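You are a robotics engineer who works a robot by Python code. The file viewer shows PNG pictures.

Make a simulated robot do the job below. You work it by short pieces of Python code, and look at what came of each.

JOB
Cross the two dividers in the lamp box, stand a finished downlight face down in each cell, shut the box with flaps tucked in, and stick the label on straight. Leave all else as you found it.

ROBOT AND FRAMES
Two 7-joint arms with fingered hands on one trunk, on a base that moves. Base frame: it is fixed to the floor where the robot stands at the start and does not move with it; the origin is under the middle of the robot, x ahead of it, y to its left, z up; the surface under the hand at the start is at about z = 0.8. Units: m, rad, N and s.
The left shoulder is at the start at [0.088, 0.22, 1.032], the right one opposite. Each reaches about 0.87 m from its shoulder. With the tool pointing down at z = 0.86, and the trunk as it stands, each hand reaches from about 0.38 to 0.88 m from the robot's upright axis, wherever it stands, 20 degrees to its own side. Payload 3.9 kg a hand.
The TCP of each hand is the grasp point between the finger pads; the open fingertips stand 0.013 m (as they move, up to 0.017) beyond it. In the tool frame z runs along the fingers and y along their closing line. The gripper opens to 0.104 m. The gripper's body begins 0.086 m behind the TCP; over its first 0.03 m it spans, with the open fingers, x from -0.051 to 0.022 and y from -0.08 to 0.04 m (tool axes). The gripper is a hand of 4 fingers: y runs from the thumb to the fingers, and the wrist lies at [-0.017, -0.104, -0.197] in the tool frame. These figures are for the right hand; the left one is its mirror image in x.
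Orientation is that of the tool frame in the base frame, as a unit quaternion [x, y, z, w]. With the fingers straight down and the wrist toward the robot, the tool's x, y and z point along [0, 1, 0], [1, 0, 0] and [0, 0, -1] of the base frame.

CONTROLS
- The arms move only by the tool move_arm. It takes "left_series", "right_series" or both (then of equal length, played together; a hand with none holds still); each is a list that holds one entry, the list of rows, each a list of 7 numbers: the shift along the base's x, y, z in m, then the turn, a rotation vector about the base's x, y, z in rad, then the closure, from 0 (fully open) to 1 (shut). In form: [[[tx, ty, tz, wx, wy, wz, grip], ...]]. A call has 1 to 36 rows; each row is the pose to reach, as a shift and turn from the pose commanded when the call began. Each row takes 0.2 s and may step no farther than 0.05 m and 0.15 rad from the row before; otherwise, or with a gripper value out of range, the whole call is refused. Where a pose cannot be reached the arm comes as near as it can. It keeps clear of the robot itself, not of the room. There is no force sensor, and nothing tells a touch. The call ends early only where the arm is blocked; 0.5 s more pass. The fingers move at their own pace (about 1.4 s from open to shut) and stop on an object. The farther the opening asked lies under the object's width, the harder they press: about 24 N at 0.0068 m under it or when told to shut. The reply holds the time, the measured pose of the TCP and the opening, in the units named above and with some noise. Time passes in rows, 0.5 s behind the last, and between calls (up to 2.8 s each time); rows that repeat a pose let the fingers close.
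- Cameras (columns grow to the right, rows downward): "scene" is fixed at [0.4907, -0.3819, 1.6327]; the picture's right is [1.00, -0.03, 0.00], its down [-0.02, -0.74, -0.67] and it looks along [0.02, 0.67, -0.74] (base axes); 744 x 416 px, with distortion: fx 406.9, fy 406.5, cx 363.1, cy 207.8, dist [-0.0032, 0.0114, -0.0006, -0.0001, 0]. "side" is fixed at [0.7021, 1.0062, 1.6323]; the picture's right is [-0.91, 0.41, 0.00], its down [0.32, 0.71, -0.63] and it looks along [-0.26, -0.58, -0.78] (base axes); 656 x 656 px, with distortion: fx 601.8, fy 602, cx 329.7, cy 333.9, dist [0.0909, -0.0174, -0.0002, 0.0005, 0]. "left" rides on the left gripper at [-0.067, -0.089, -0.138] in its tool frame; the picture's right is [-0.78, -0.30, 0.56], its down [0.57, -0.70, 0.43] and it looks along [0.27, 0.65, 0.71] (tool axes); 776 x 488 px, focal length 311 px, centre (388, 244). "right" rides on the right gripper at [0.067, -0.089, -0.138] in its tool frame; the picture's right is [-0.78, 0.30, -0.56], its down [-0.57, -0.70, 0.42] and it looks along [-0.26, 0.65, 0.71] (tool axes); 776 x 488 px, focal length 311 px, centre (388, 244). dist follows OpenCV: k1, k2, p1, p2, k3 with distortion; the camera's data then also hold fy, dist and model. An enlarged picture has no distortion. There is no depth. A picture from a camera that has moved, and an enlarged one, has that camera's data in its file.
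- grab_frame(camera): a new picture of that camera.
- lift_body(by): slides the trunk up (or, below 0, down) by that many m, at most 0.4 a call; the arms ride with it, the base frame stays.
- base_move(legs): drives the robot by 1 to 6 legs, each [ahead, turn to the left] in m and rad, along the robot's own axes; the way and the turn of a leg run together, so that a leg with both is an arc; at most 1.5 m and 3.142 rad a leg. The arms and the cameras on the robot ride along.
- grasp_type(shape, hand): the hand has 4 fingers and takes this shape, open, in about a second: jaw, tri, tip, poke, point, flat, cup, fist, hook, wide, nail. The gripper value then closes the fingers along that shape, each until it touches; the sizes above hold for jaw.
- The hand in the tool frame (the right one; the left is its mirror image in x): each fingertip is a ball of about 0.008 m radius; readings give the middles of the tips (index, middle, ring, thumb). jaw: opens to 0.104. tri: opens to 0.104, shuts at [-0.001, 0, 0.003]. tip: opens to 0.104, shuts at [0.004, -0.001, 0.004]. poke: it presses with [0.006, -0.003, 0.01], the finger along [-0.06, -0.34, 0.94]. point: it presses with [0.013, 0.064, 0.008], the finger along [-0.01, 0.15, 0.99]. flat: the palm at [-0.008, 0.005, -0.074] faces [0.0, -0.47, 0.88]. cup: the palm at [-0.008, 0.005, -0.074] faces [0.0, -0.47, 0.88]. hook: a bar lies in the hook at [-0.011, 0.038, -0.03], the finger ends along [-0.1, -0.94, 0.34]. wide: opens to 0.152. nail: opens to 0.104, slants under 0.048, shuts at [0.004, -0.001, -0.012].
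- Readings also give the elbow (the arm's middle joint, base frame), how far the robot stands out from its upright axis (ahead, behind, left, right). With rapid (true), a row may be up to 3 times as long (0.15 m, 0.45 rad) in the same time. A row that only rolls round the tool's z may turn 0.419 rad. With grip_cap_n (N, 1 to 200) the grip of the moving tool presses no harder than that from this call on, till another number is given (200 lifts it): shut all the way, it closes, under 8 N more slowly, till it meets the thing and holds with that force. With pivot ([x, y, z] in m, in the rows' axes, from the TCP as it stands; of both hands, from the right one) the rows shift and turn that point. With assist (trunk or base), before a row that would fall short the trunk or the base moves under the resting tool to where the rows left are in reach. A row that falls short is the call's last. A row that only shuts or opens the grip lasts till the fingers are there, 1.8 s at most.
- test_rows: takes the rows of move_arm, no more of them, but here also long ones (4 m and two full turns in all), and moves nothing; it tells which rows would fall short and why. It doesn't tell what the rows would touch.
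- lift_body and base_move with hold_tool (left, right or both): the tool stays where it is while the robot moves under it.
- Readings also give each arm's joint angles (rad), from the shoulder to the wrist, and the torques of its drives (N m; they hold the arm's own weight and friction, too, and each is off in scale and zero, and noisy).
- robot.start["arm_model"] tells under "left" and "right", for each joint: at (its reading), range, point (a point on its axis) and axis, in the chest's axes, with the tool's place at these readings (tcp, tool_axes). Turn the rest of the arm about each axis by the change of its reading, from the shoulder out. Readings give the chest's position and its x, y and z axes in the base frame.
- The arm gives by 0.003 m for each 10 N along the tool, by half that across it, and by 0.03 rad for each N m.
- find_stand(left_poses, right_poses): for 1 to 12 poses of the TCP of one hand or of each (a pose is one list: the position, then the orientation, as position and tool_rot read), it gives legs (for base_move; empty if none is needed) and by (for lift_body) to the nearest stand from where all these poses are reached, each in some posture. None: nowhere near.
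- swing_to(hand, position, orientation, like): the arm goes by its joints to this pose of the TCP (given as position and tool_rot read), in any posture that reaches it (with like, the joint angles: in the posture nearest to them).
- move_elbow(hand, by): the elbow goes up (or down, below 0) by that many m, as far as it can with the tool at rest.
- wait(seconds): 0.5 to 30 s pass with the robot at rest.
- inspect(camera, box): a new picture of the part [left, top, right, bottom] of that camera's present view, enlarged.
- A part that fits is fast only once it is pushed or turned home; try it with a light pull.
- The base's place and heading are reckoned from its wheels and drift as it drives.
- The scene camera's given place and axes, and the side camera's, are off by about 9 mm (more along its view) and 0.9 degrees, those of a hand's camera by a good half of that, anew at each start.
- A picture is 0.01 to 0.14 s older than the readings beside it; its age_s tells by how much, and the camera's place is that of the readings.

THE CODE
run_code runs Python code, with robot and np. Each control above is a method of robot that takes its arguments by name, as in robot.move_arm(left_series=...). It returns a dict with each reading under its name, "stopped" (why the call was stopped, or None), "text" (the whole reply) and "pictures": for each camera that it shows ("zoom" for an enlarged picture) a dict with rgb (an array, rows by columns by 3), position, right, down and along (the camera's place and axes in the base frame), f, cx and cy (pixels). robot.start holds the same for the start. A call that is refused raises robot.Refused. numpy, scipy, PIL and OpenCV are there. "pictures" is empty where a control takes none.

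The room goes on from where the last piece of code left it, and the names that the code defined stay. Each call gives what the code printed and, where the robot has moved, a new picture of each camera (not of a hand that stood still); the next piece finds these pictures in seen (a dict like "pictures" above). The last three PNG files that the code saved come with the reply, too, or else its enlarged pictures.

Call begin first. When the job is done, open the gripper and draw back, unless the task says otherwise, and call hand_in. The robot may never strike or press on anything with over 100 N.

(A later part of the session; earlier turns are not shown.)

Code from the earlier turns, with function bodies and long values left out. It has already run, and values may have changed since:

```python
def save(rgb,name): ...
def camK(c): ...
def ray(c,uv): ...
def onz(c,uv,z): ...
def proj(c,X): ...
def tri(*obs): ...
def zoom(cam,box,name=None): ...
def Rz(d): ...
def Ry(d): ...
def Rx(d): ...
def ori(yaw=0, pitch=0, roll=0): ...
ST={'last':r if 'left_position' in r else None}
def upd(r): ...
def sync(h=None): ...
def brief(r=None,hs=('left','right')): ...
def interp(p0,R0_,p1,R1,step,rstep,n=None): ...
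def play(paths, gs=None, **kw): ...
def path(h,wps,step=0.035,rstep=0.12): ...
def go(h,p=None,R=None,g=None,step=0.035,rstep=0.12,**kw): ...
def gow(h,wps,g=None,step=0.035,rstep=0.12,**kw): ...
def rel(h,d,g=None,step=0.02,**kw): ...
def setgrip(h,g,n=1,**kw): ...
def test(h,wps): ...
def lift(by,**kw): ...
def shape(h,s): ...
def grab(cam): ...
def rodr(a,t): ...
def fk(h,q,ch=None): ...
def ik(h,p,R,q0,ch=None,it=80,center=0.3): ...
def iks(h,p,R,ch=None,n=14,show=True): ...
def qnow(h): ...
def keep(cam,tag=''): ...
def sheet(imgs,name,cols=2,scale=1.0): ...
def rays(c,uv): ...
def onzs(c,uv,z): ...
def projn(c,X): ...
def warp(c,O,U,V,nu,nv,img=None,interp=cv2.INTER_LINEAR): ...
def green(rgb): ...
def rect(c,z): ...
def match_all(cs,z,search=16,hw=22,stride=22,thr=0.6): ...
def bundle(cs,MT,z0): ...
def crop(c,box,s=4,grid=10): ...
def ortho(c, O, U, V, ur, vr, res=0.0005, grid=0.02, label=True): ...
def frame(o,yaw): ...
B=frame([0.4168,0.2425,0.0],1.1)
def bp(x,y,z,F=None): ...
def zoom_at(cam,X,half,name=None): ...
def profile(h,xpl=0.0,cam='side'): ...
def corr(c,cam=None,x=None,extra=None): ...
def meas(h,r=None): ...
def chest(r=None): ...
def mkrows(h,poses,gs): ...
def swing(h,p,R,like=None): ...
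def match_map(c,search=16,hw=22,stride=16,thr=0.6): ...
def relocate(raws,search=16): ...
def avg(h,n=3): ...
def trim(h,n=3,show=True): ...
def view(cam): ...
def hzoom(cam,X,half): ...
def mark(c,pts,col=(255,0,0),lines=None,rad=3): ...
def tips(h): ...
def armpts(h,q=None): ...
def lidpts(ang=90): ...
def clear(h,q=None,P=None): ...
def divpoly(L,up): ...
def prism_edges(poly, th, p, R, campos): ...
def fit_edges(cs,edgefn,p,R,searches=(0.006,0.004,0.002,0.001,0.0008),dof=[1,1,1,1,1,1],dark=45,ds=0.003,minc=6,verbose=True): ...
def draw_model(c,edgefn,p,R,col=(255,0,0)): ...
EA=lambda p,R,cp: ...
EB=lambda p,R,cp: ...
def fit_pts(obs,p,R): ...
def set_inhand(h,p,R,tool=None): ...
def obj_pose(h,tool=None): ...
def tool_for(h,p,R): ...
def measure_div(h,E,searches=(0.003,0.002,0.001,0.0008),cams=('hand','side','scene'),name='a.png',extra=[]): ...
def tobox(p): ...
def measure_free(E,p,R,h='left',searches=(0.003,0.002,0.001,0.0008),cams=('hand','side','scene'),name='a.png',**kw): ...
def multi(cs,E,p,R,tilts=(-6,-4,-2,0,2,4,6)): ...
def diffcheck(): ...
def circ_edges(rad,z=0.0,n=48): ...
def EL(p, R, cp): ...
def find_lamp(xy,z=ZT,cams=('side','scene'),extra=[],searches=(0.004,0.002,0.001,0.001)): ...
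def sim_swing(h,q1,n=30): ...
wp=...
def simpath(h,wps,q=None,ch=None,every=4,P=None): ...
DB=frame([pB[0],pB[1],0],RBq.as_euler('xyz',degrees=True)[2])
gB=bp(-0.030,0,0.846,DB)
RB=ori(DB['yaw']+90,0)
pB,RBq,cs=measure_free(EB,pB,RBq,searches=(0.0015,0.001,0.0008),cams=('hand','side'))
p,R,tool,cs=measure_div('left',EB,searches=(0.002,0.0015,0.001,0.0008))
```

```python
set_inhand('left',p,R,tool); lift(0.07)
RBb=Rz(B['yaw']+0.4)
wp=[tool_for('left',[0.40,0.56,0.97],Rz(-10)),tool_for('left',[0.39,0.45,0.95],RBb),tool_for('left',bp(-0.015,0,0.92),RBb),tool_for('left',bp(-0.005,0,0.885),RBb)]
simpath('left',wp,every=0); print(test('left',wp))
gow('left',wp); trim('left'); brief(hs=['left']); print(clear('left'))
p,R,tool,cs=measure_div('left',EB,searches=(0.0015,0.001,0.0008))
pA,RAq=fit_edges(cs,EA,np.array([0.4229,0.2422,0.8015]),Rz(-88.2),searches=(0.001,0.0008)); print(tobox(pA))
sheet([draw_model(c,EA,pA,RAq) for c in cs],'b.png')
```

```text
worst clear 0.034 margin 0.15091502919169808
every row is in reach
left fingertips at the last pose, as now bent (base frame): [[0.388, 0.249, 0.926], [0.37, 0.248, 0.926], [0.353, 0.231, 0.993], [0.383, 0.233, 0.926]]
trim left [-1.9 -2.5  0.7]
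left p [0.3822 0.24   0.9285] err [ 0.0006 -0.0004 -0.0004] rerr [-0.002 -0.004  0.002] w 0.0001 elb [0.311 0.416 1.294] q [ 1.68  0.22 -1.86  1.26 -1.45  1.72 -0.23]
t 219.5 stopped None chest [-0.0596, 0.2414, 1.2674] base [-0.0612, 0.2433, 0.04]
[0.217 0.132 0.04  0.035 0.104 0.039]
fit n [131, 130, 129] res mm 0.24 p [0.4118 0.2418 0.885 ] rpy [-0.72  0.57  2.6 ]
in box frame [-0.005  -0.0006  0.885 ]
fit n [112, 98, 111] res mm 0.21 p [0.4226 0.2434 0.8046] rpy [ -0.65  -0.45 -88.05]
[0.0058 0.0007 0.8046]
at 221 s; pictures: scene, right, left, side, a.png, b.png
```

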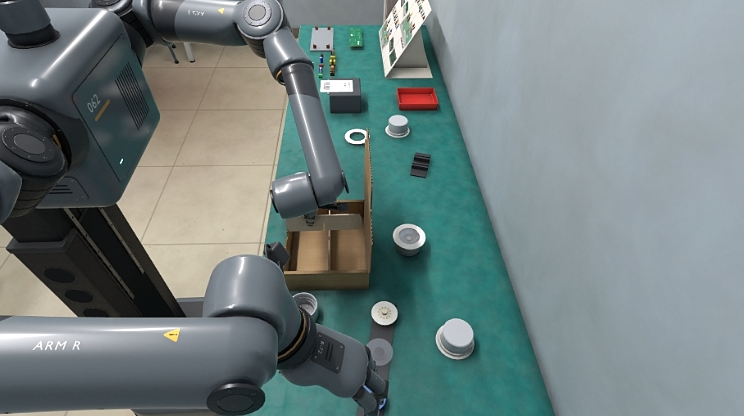

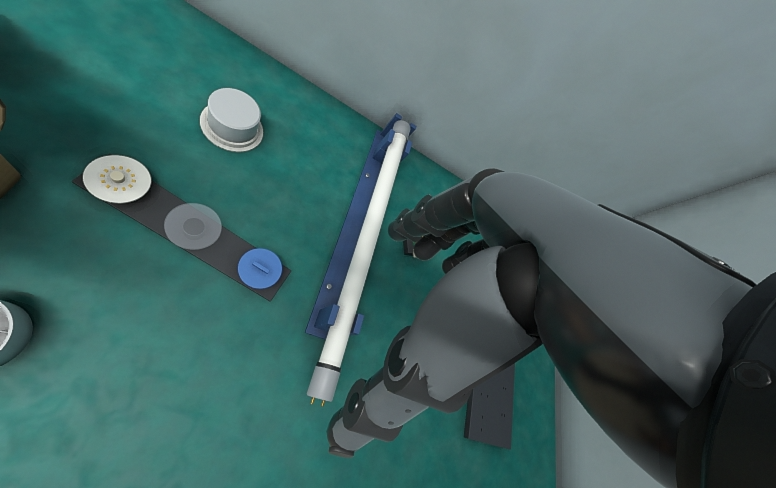

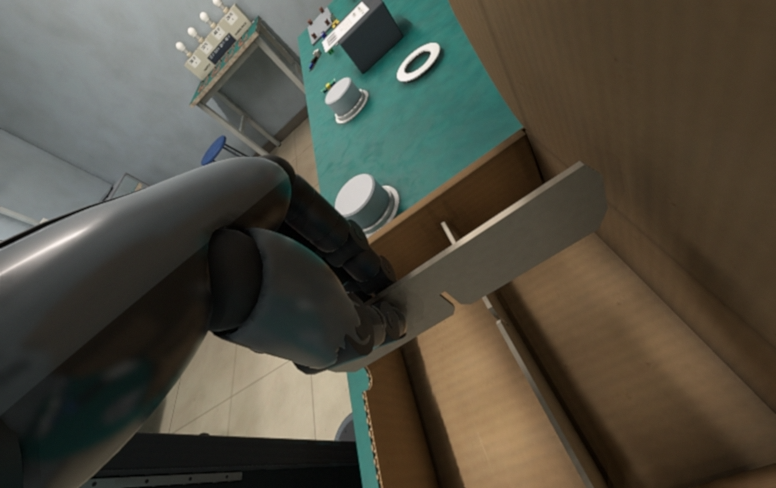

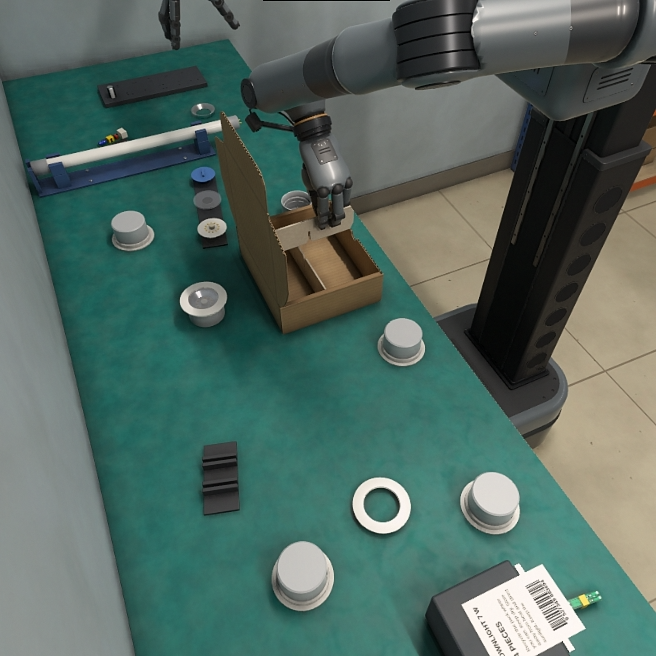

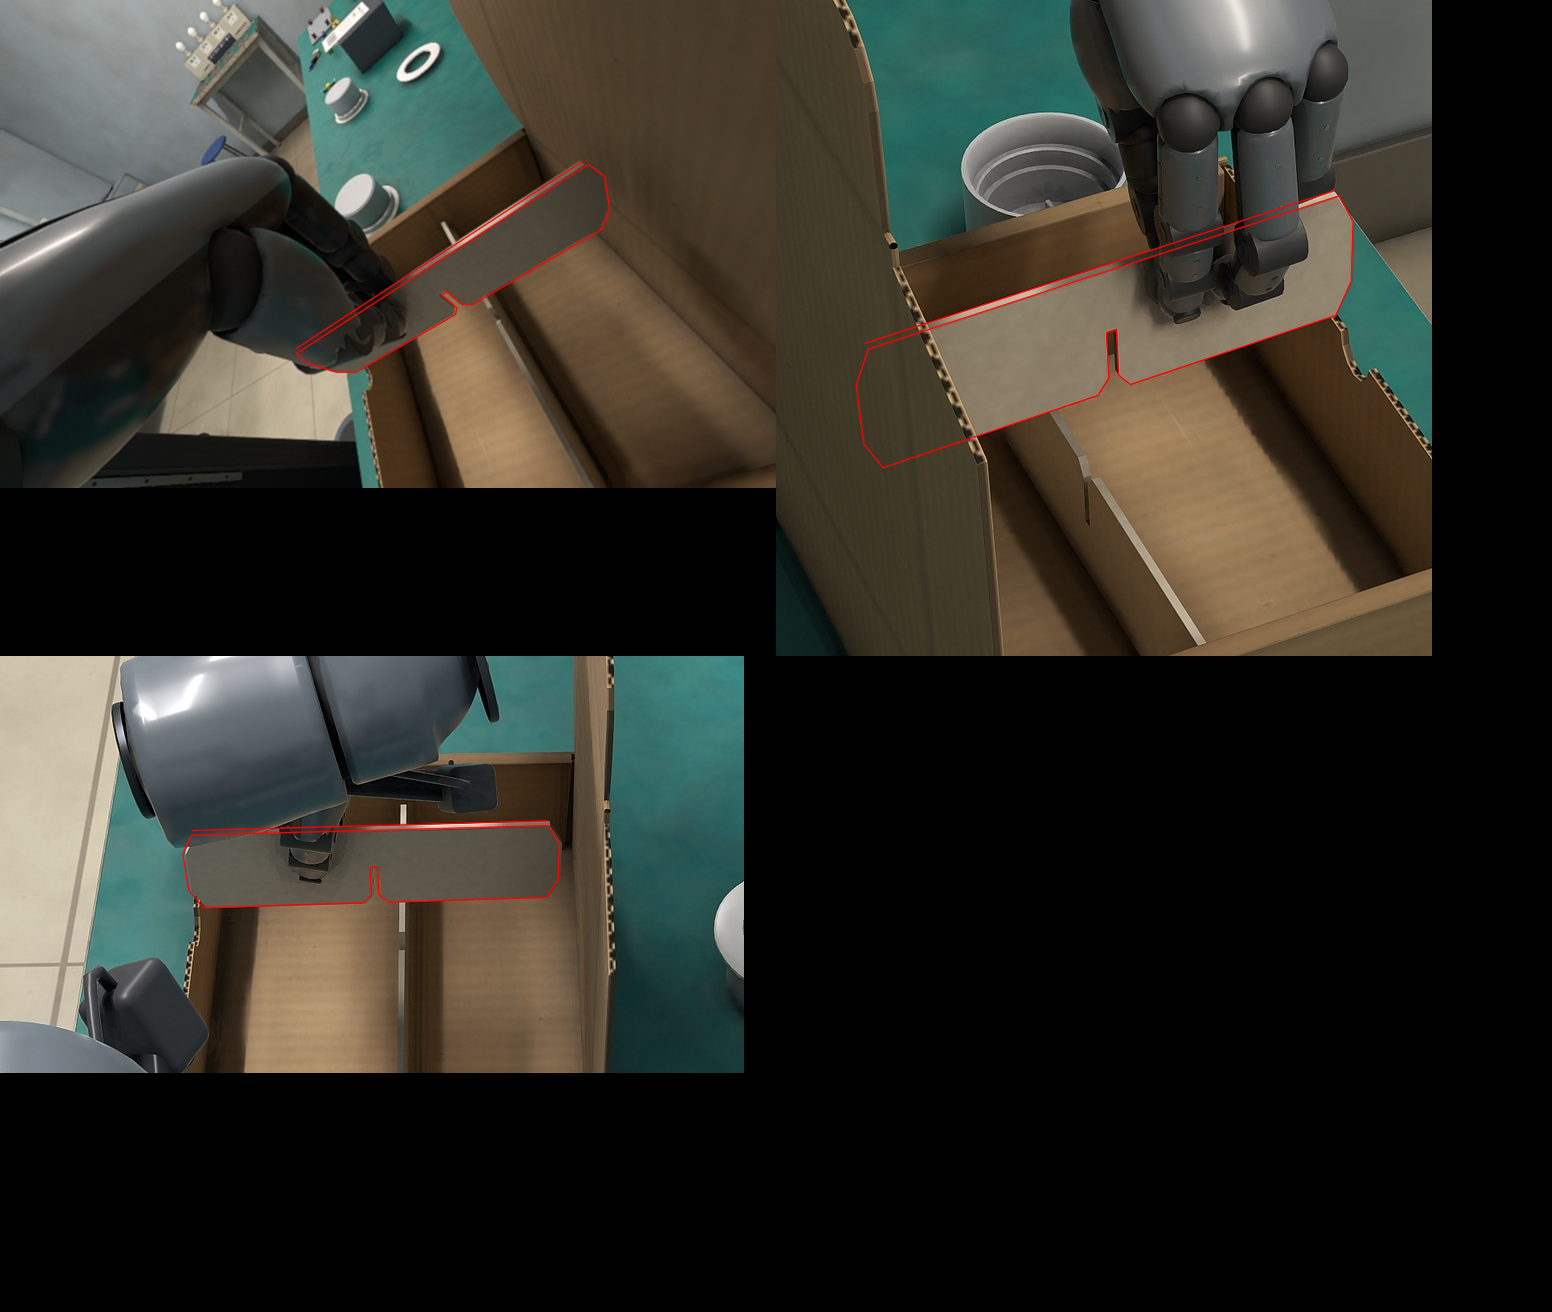

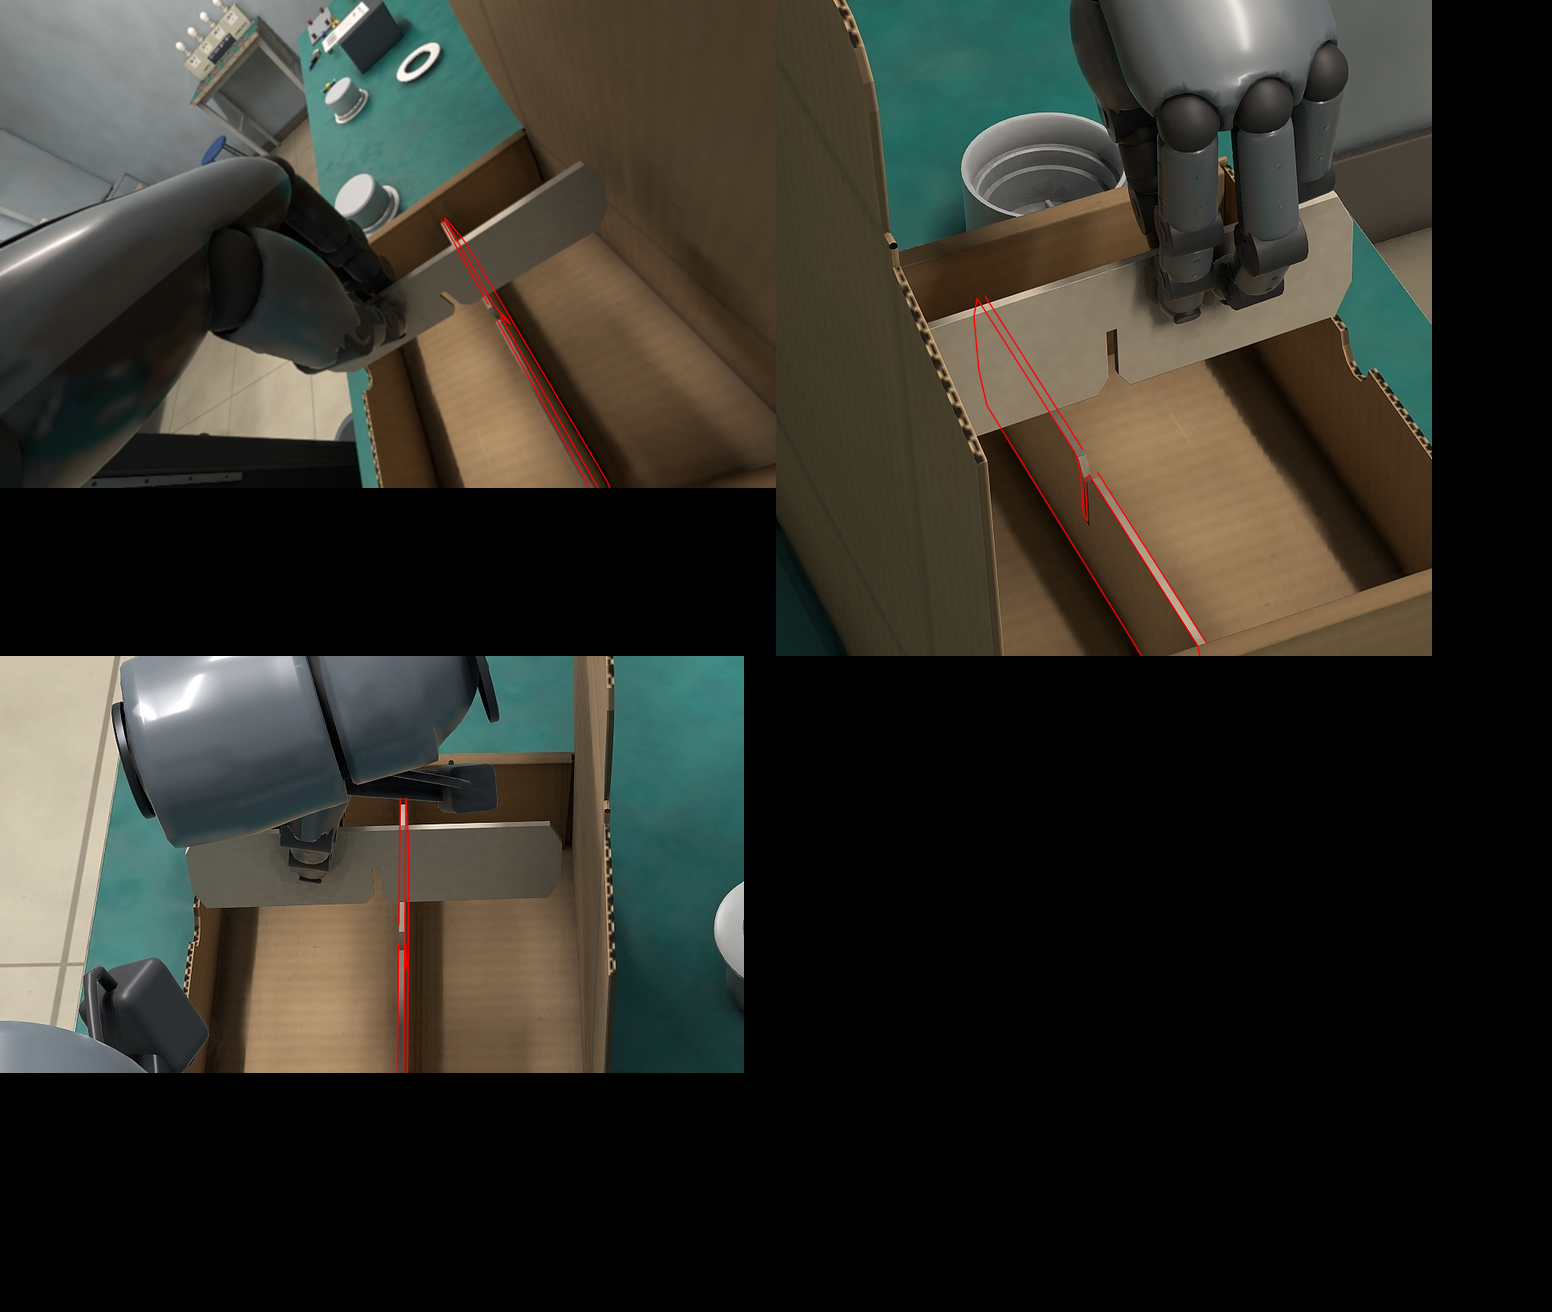

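```python
set_inhand('left',p,R,tool); RBb=Rz(1.8)
go('left',*tool_for('left',bp(0.0045,0,0.885),RBb),step=0.004); go('left',*tool_for('left',bp(0.0048,0,0.858),RBb),step=0.006); trim('left')
p,R,tool,cs=measure_div('left',EB,searches=(0.0015,0.001,0.0008))
zc=zoom_at('scene',bp(0.006,0,0.855),0.03); zs=zoom_at('side',bp(0.006,0,0.85),0.04); zl=hzoom('left',bp(0.006,0,0.85),0.025)
sheet([zc['rgb'],zl['rgb'],zs['rgb']],'b.png')
```

```text
trim left [ 1.2  2.  -0. ]
fit n [126, 118, 53] res mm 0.17 p [0.4222 0.2416 0.8575] rpy [ 0.21 -0.47  1.14]
in box frame [ 0.0054 -0.001   0.8575]
at 226 s; pictures: scene, left, side, a.png, b.png
```

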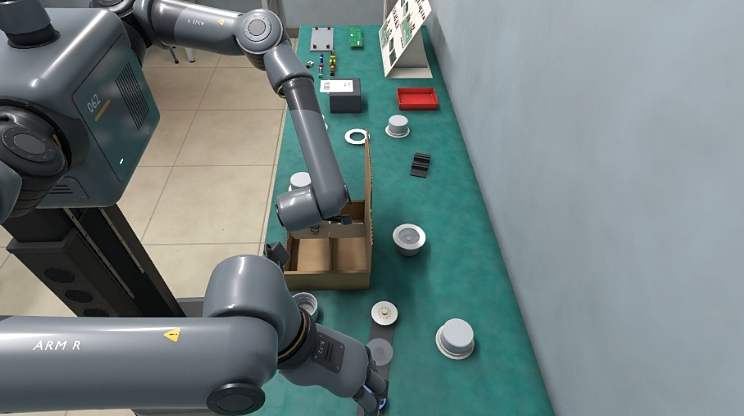

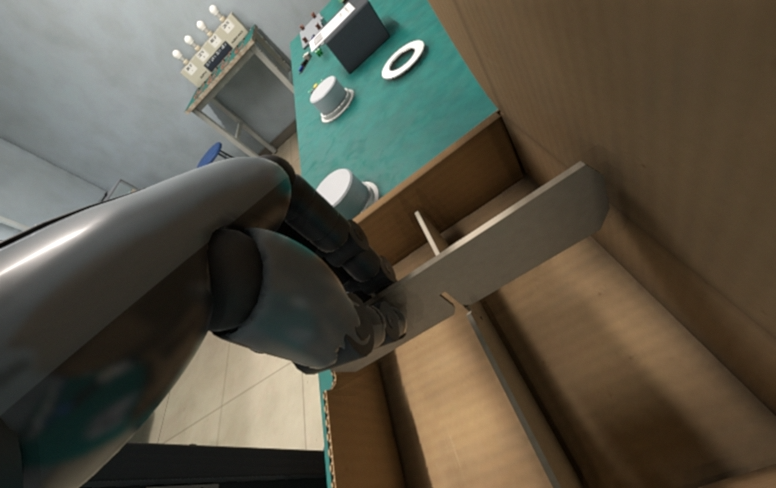

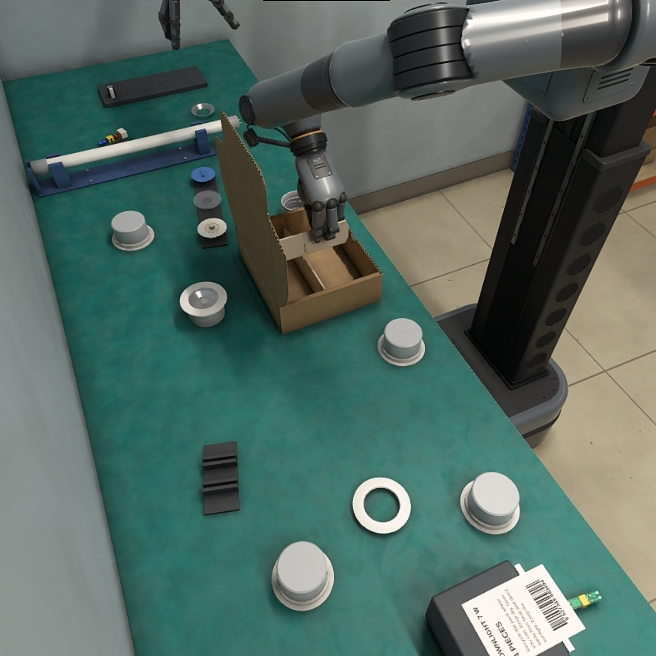

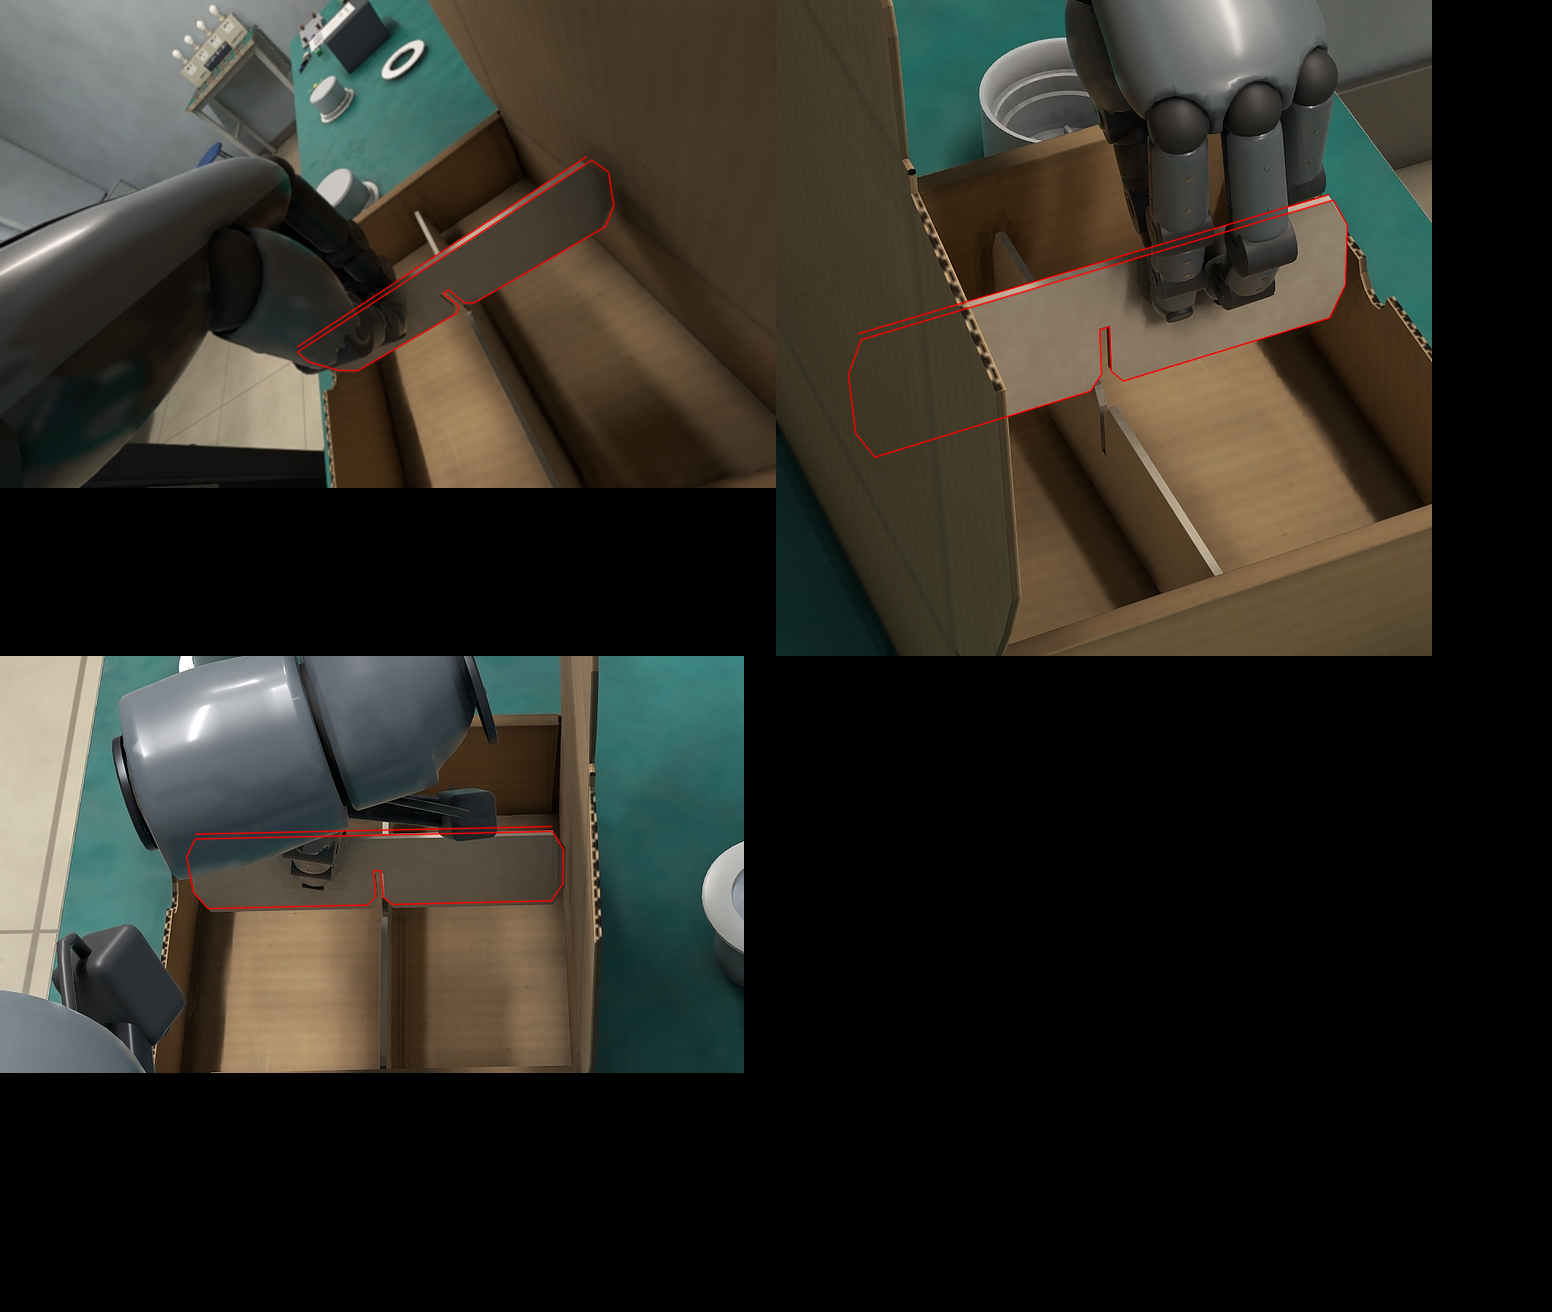

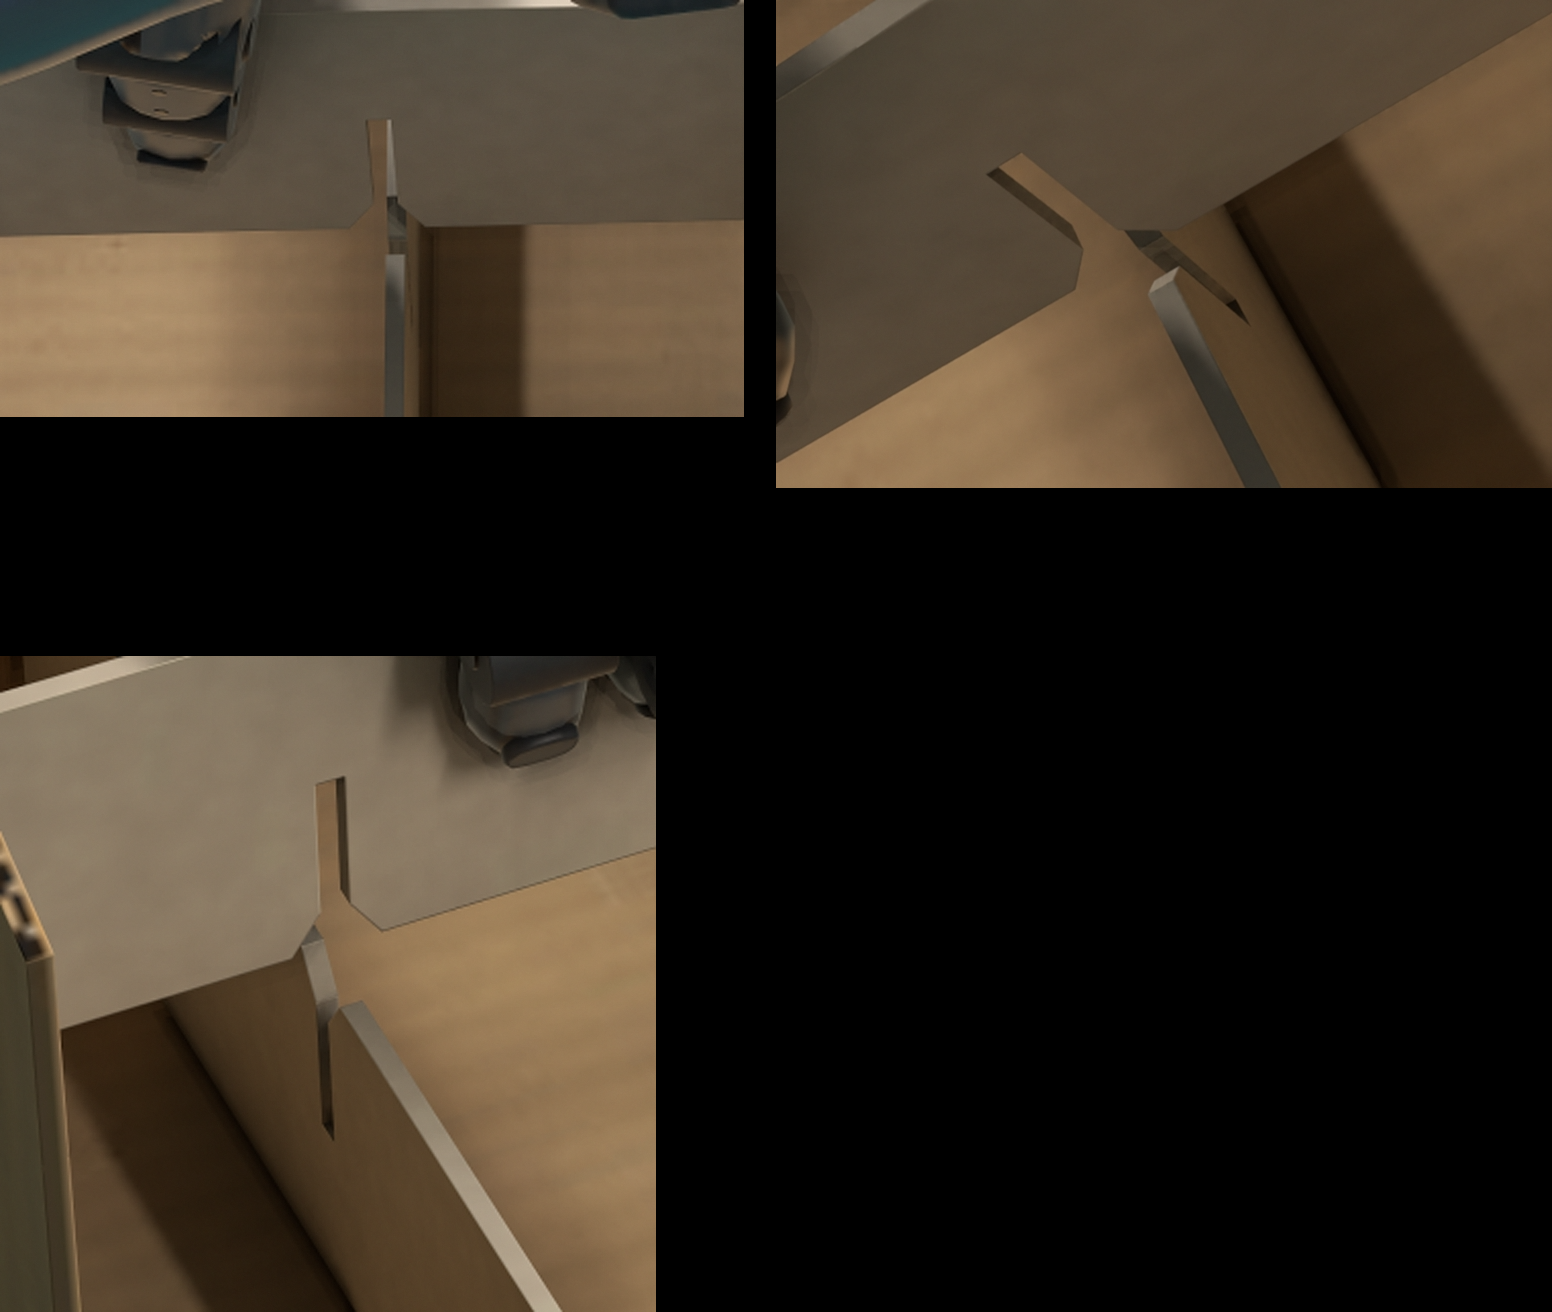

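```python
rel('left',B['ex']*0.0008+B['ey']*0.0013,step=0.001)
rel('left',[0,0,-0.024],step=0.003); brief(hs=['left'])
zc=zoom_at('scene',bp(0.006,0,0.845),0.03); zs=zoom_at('side',bp(0.006,0,0.84),0.04); zl=hzoom('left',bp(0.006,0,0.84),0.025)
sheet([zc['rgb'],zl['rgb'],zs['rgb']],'b.png')
```

```text
left p [0.3919 0.2426 0.8767] err [-0.0004  0.0008 -0.0005] rerr [ 0.009  0.003 -0.002] w 0.0001 elb [0.305 0.396 1.258] q [ 1.59  0.12 -1.92  1.12 -1.5   1.67 -0.27]
t 228.9 stopped None chest [-0.0596, 0.2413, 1.2674] base [-0.0612, 0.2433, 0.04]
at 229 s; pictures: scene, left, side, b.png
```

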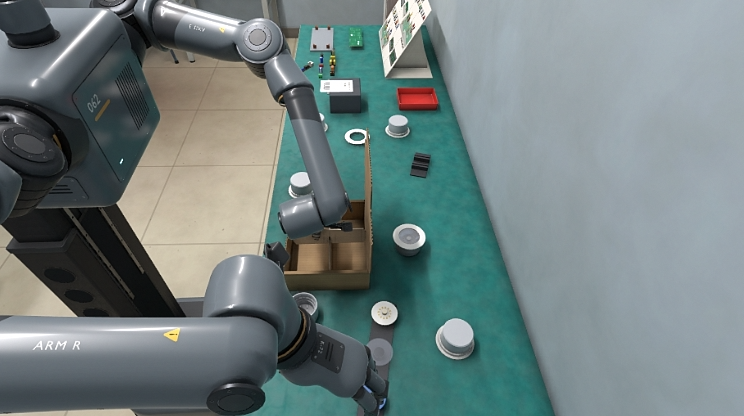

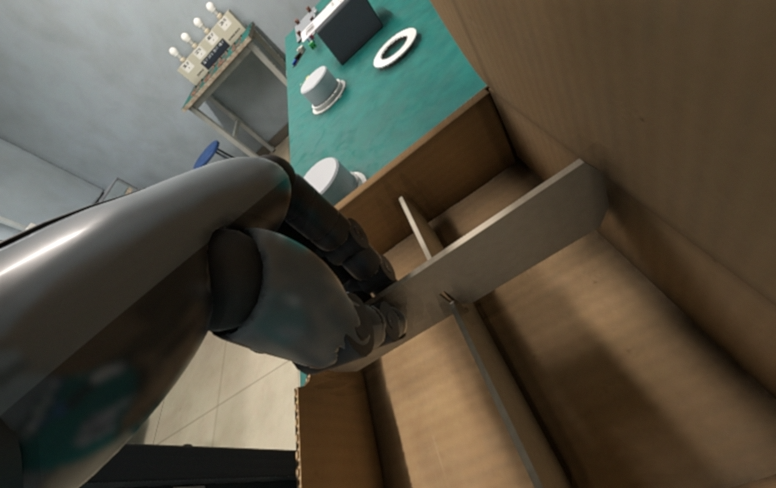

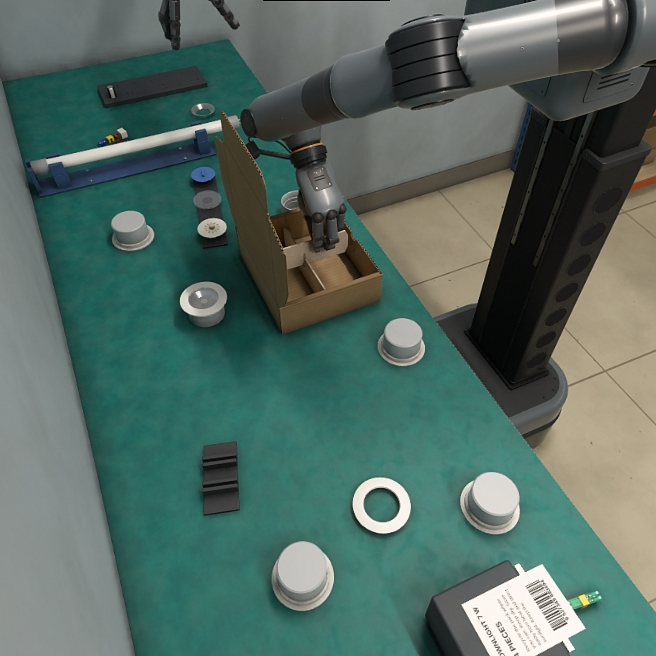

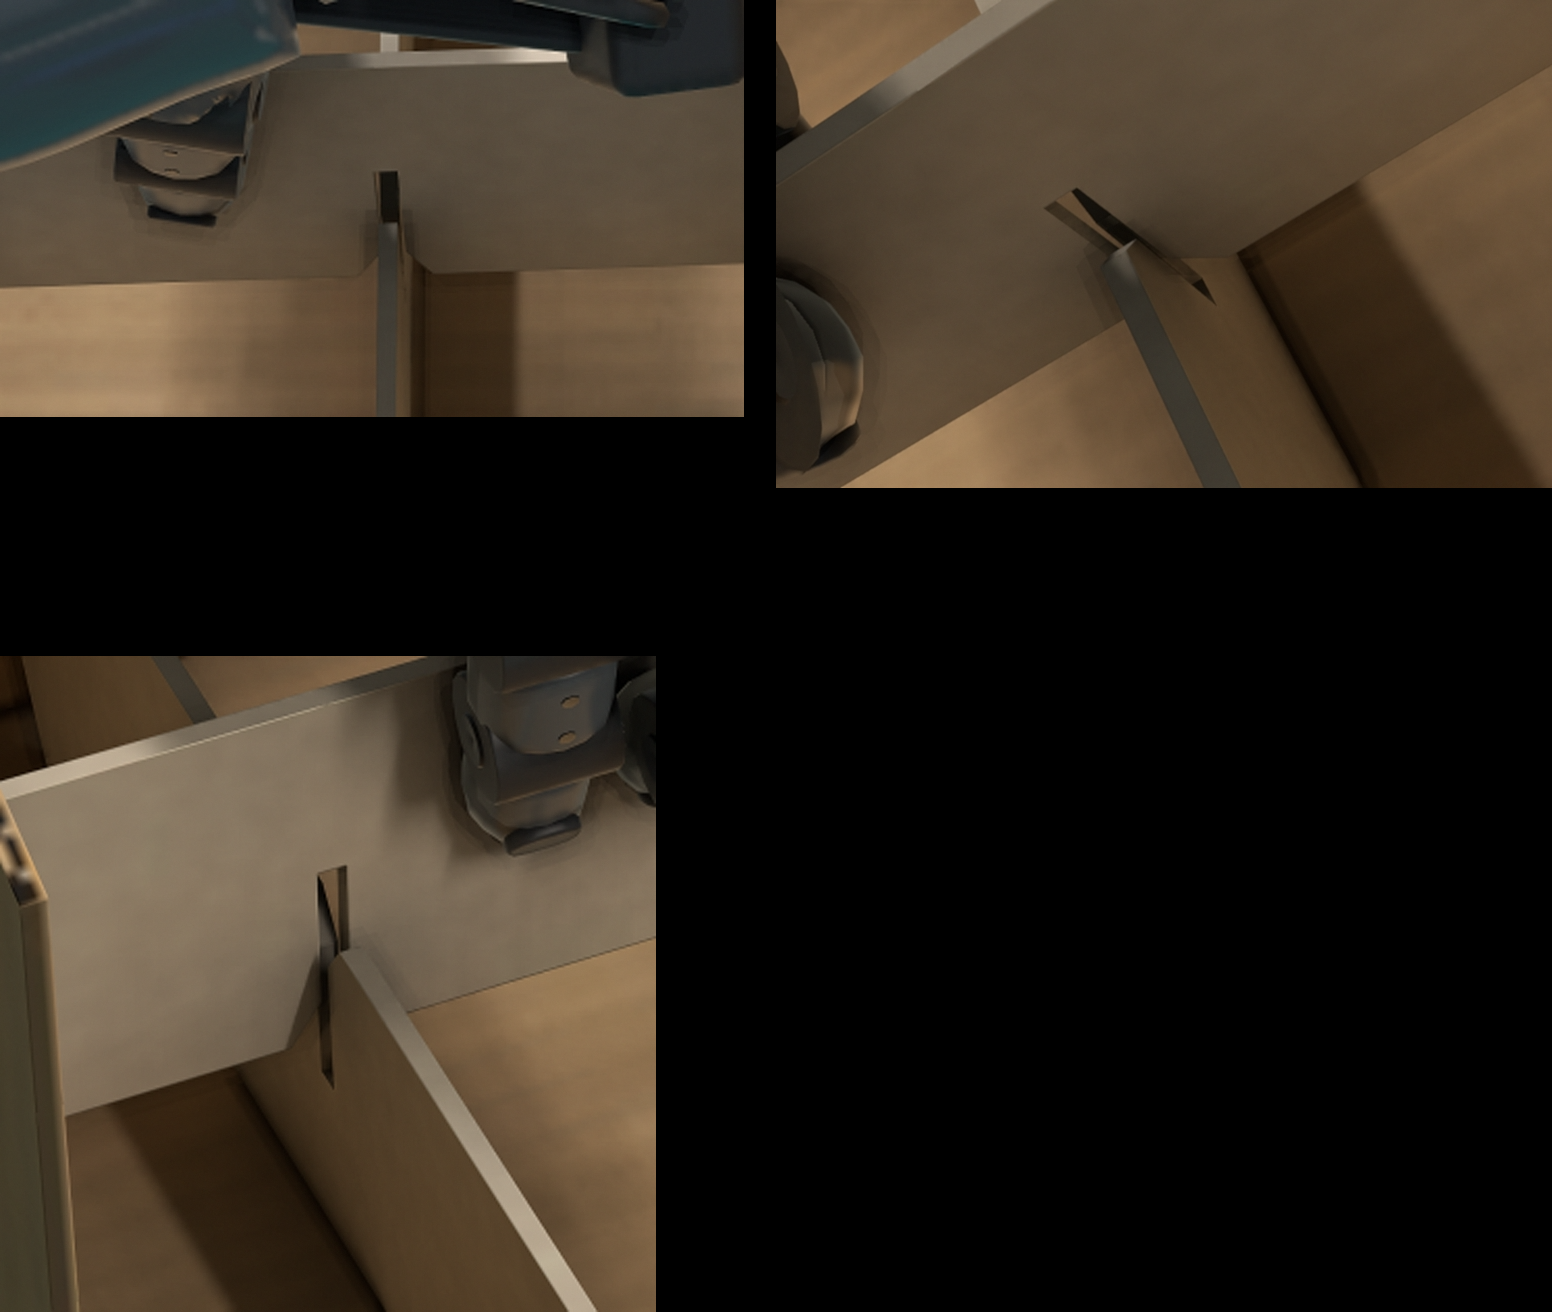

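```python
rel('left',[0,0,-0.015],step=0.003); rel('left',[0,0,-0.0165],step=0.003); brief(hs=['left'])
p,R,tool,cs=measure_div('left',EB,searches=(0.0015,0.001,0.0008))
zc=zoom_at('scene',bp(0.006,0,0.845),0.04); zs=zoom_at('side',bp(0.006,0,0.84),0.05); zl=hzoom('left',bp(0.006,0,0.84),0.03)
sheet([zc['rgb'],zl['rgb'],zs['rgb']],'b.png')
```

```text
left p [0.3917 0.2396 0.8462] err [-0.0006 -0.0022  0.0005] rerr [ 0.009  0.003 -0.006] w 0.0001 elb [0.299 0.388 1.238] q [ 1.53  0.06 -1.95  1.03 -1.53  1.64 -0.29]
t 231.9 stopped None chest [-0.0597, 0.2413, 1.2674] base [-0.0612, 0.2433, 0.04]
fit n [95, 76, 31] res mm 0.11 p [0.423  0.2425 0.8037] rpy [ 0.79 -0.92  1.45]
in box frame [ 0.0062 -0.0001  0.8037]
at 233 s; pictures: scene, left, side, a.png, b.png
```

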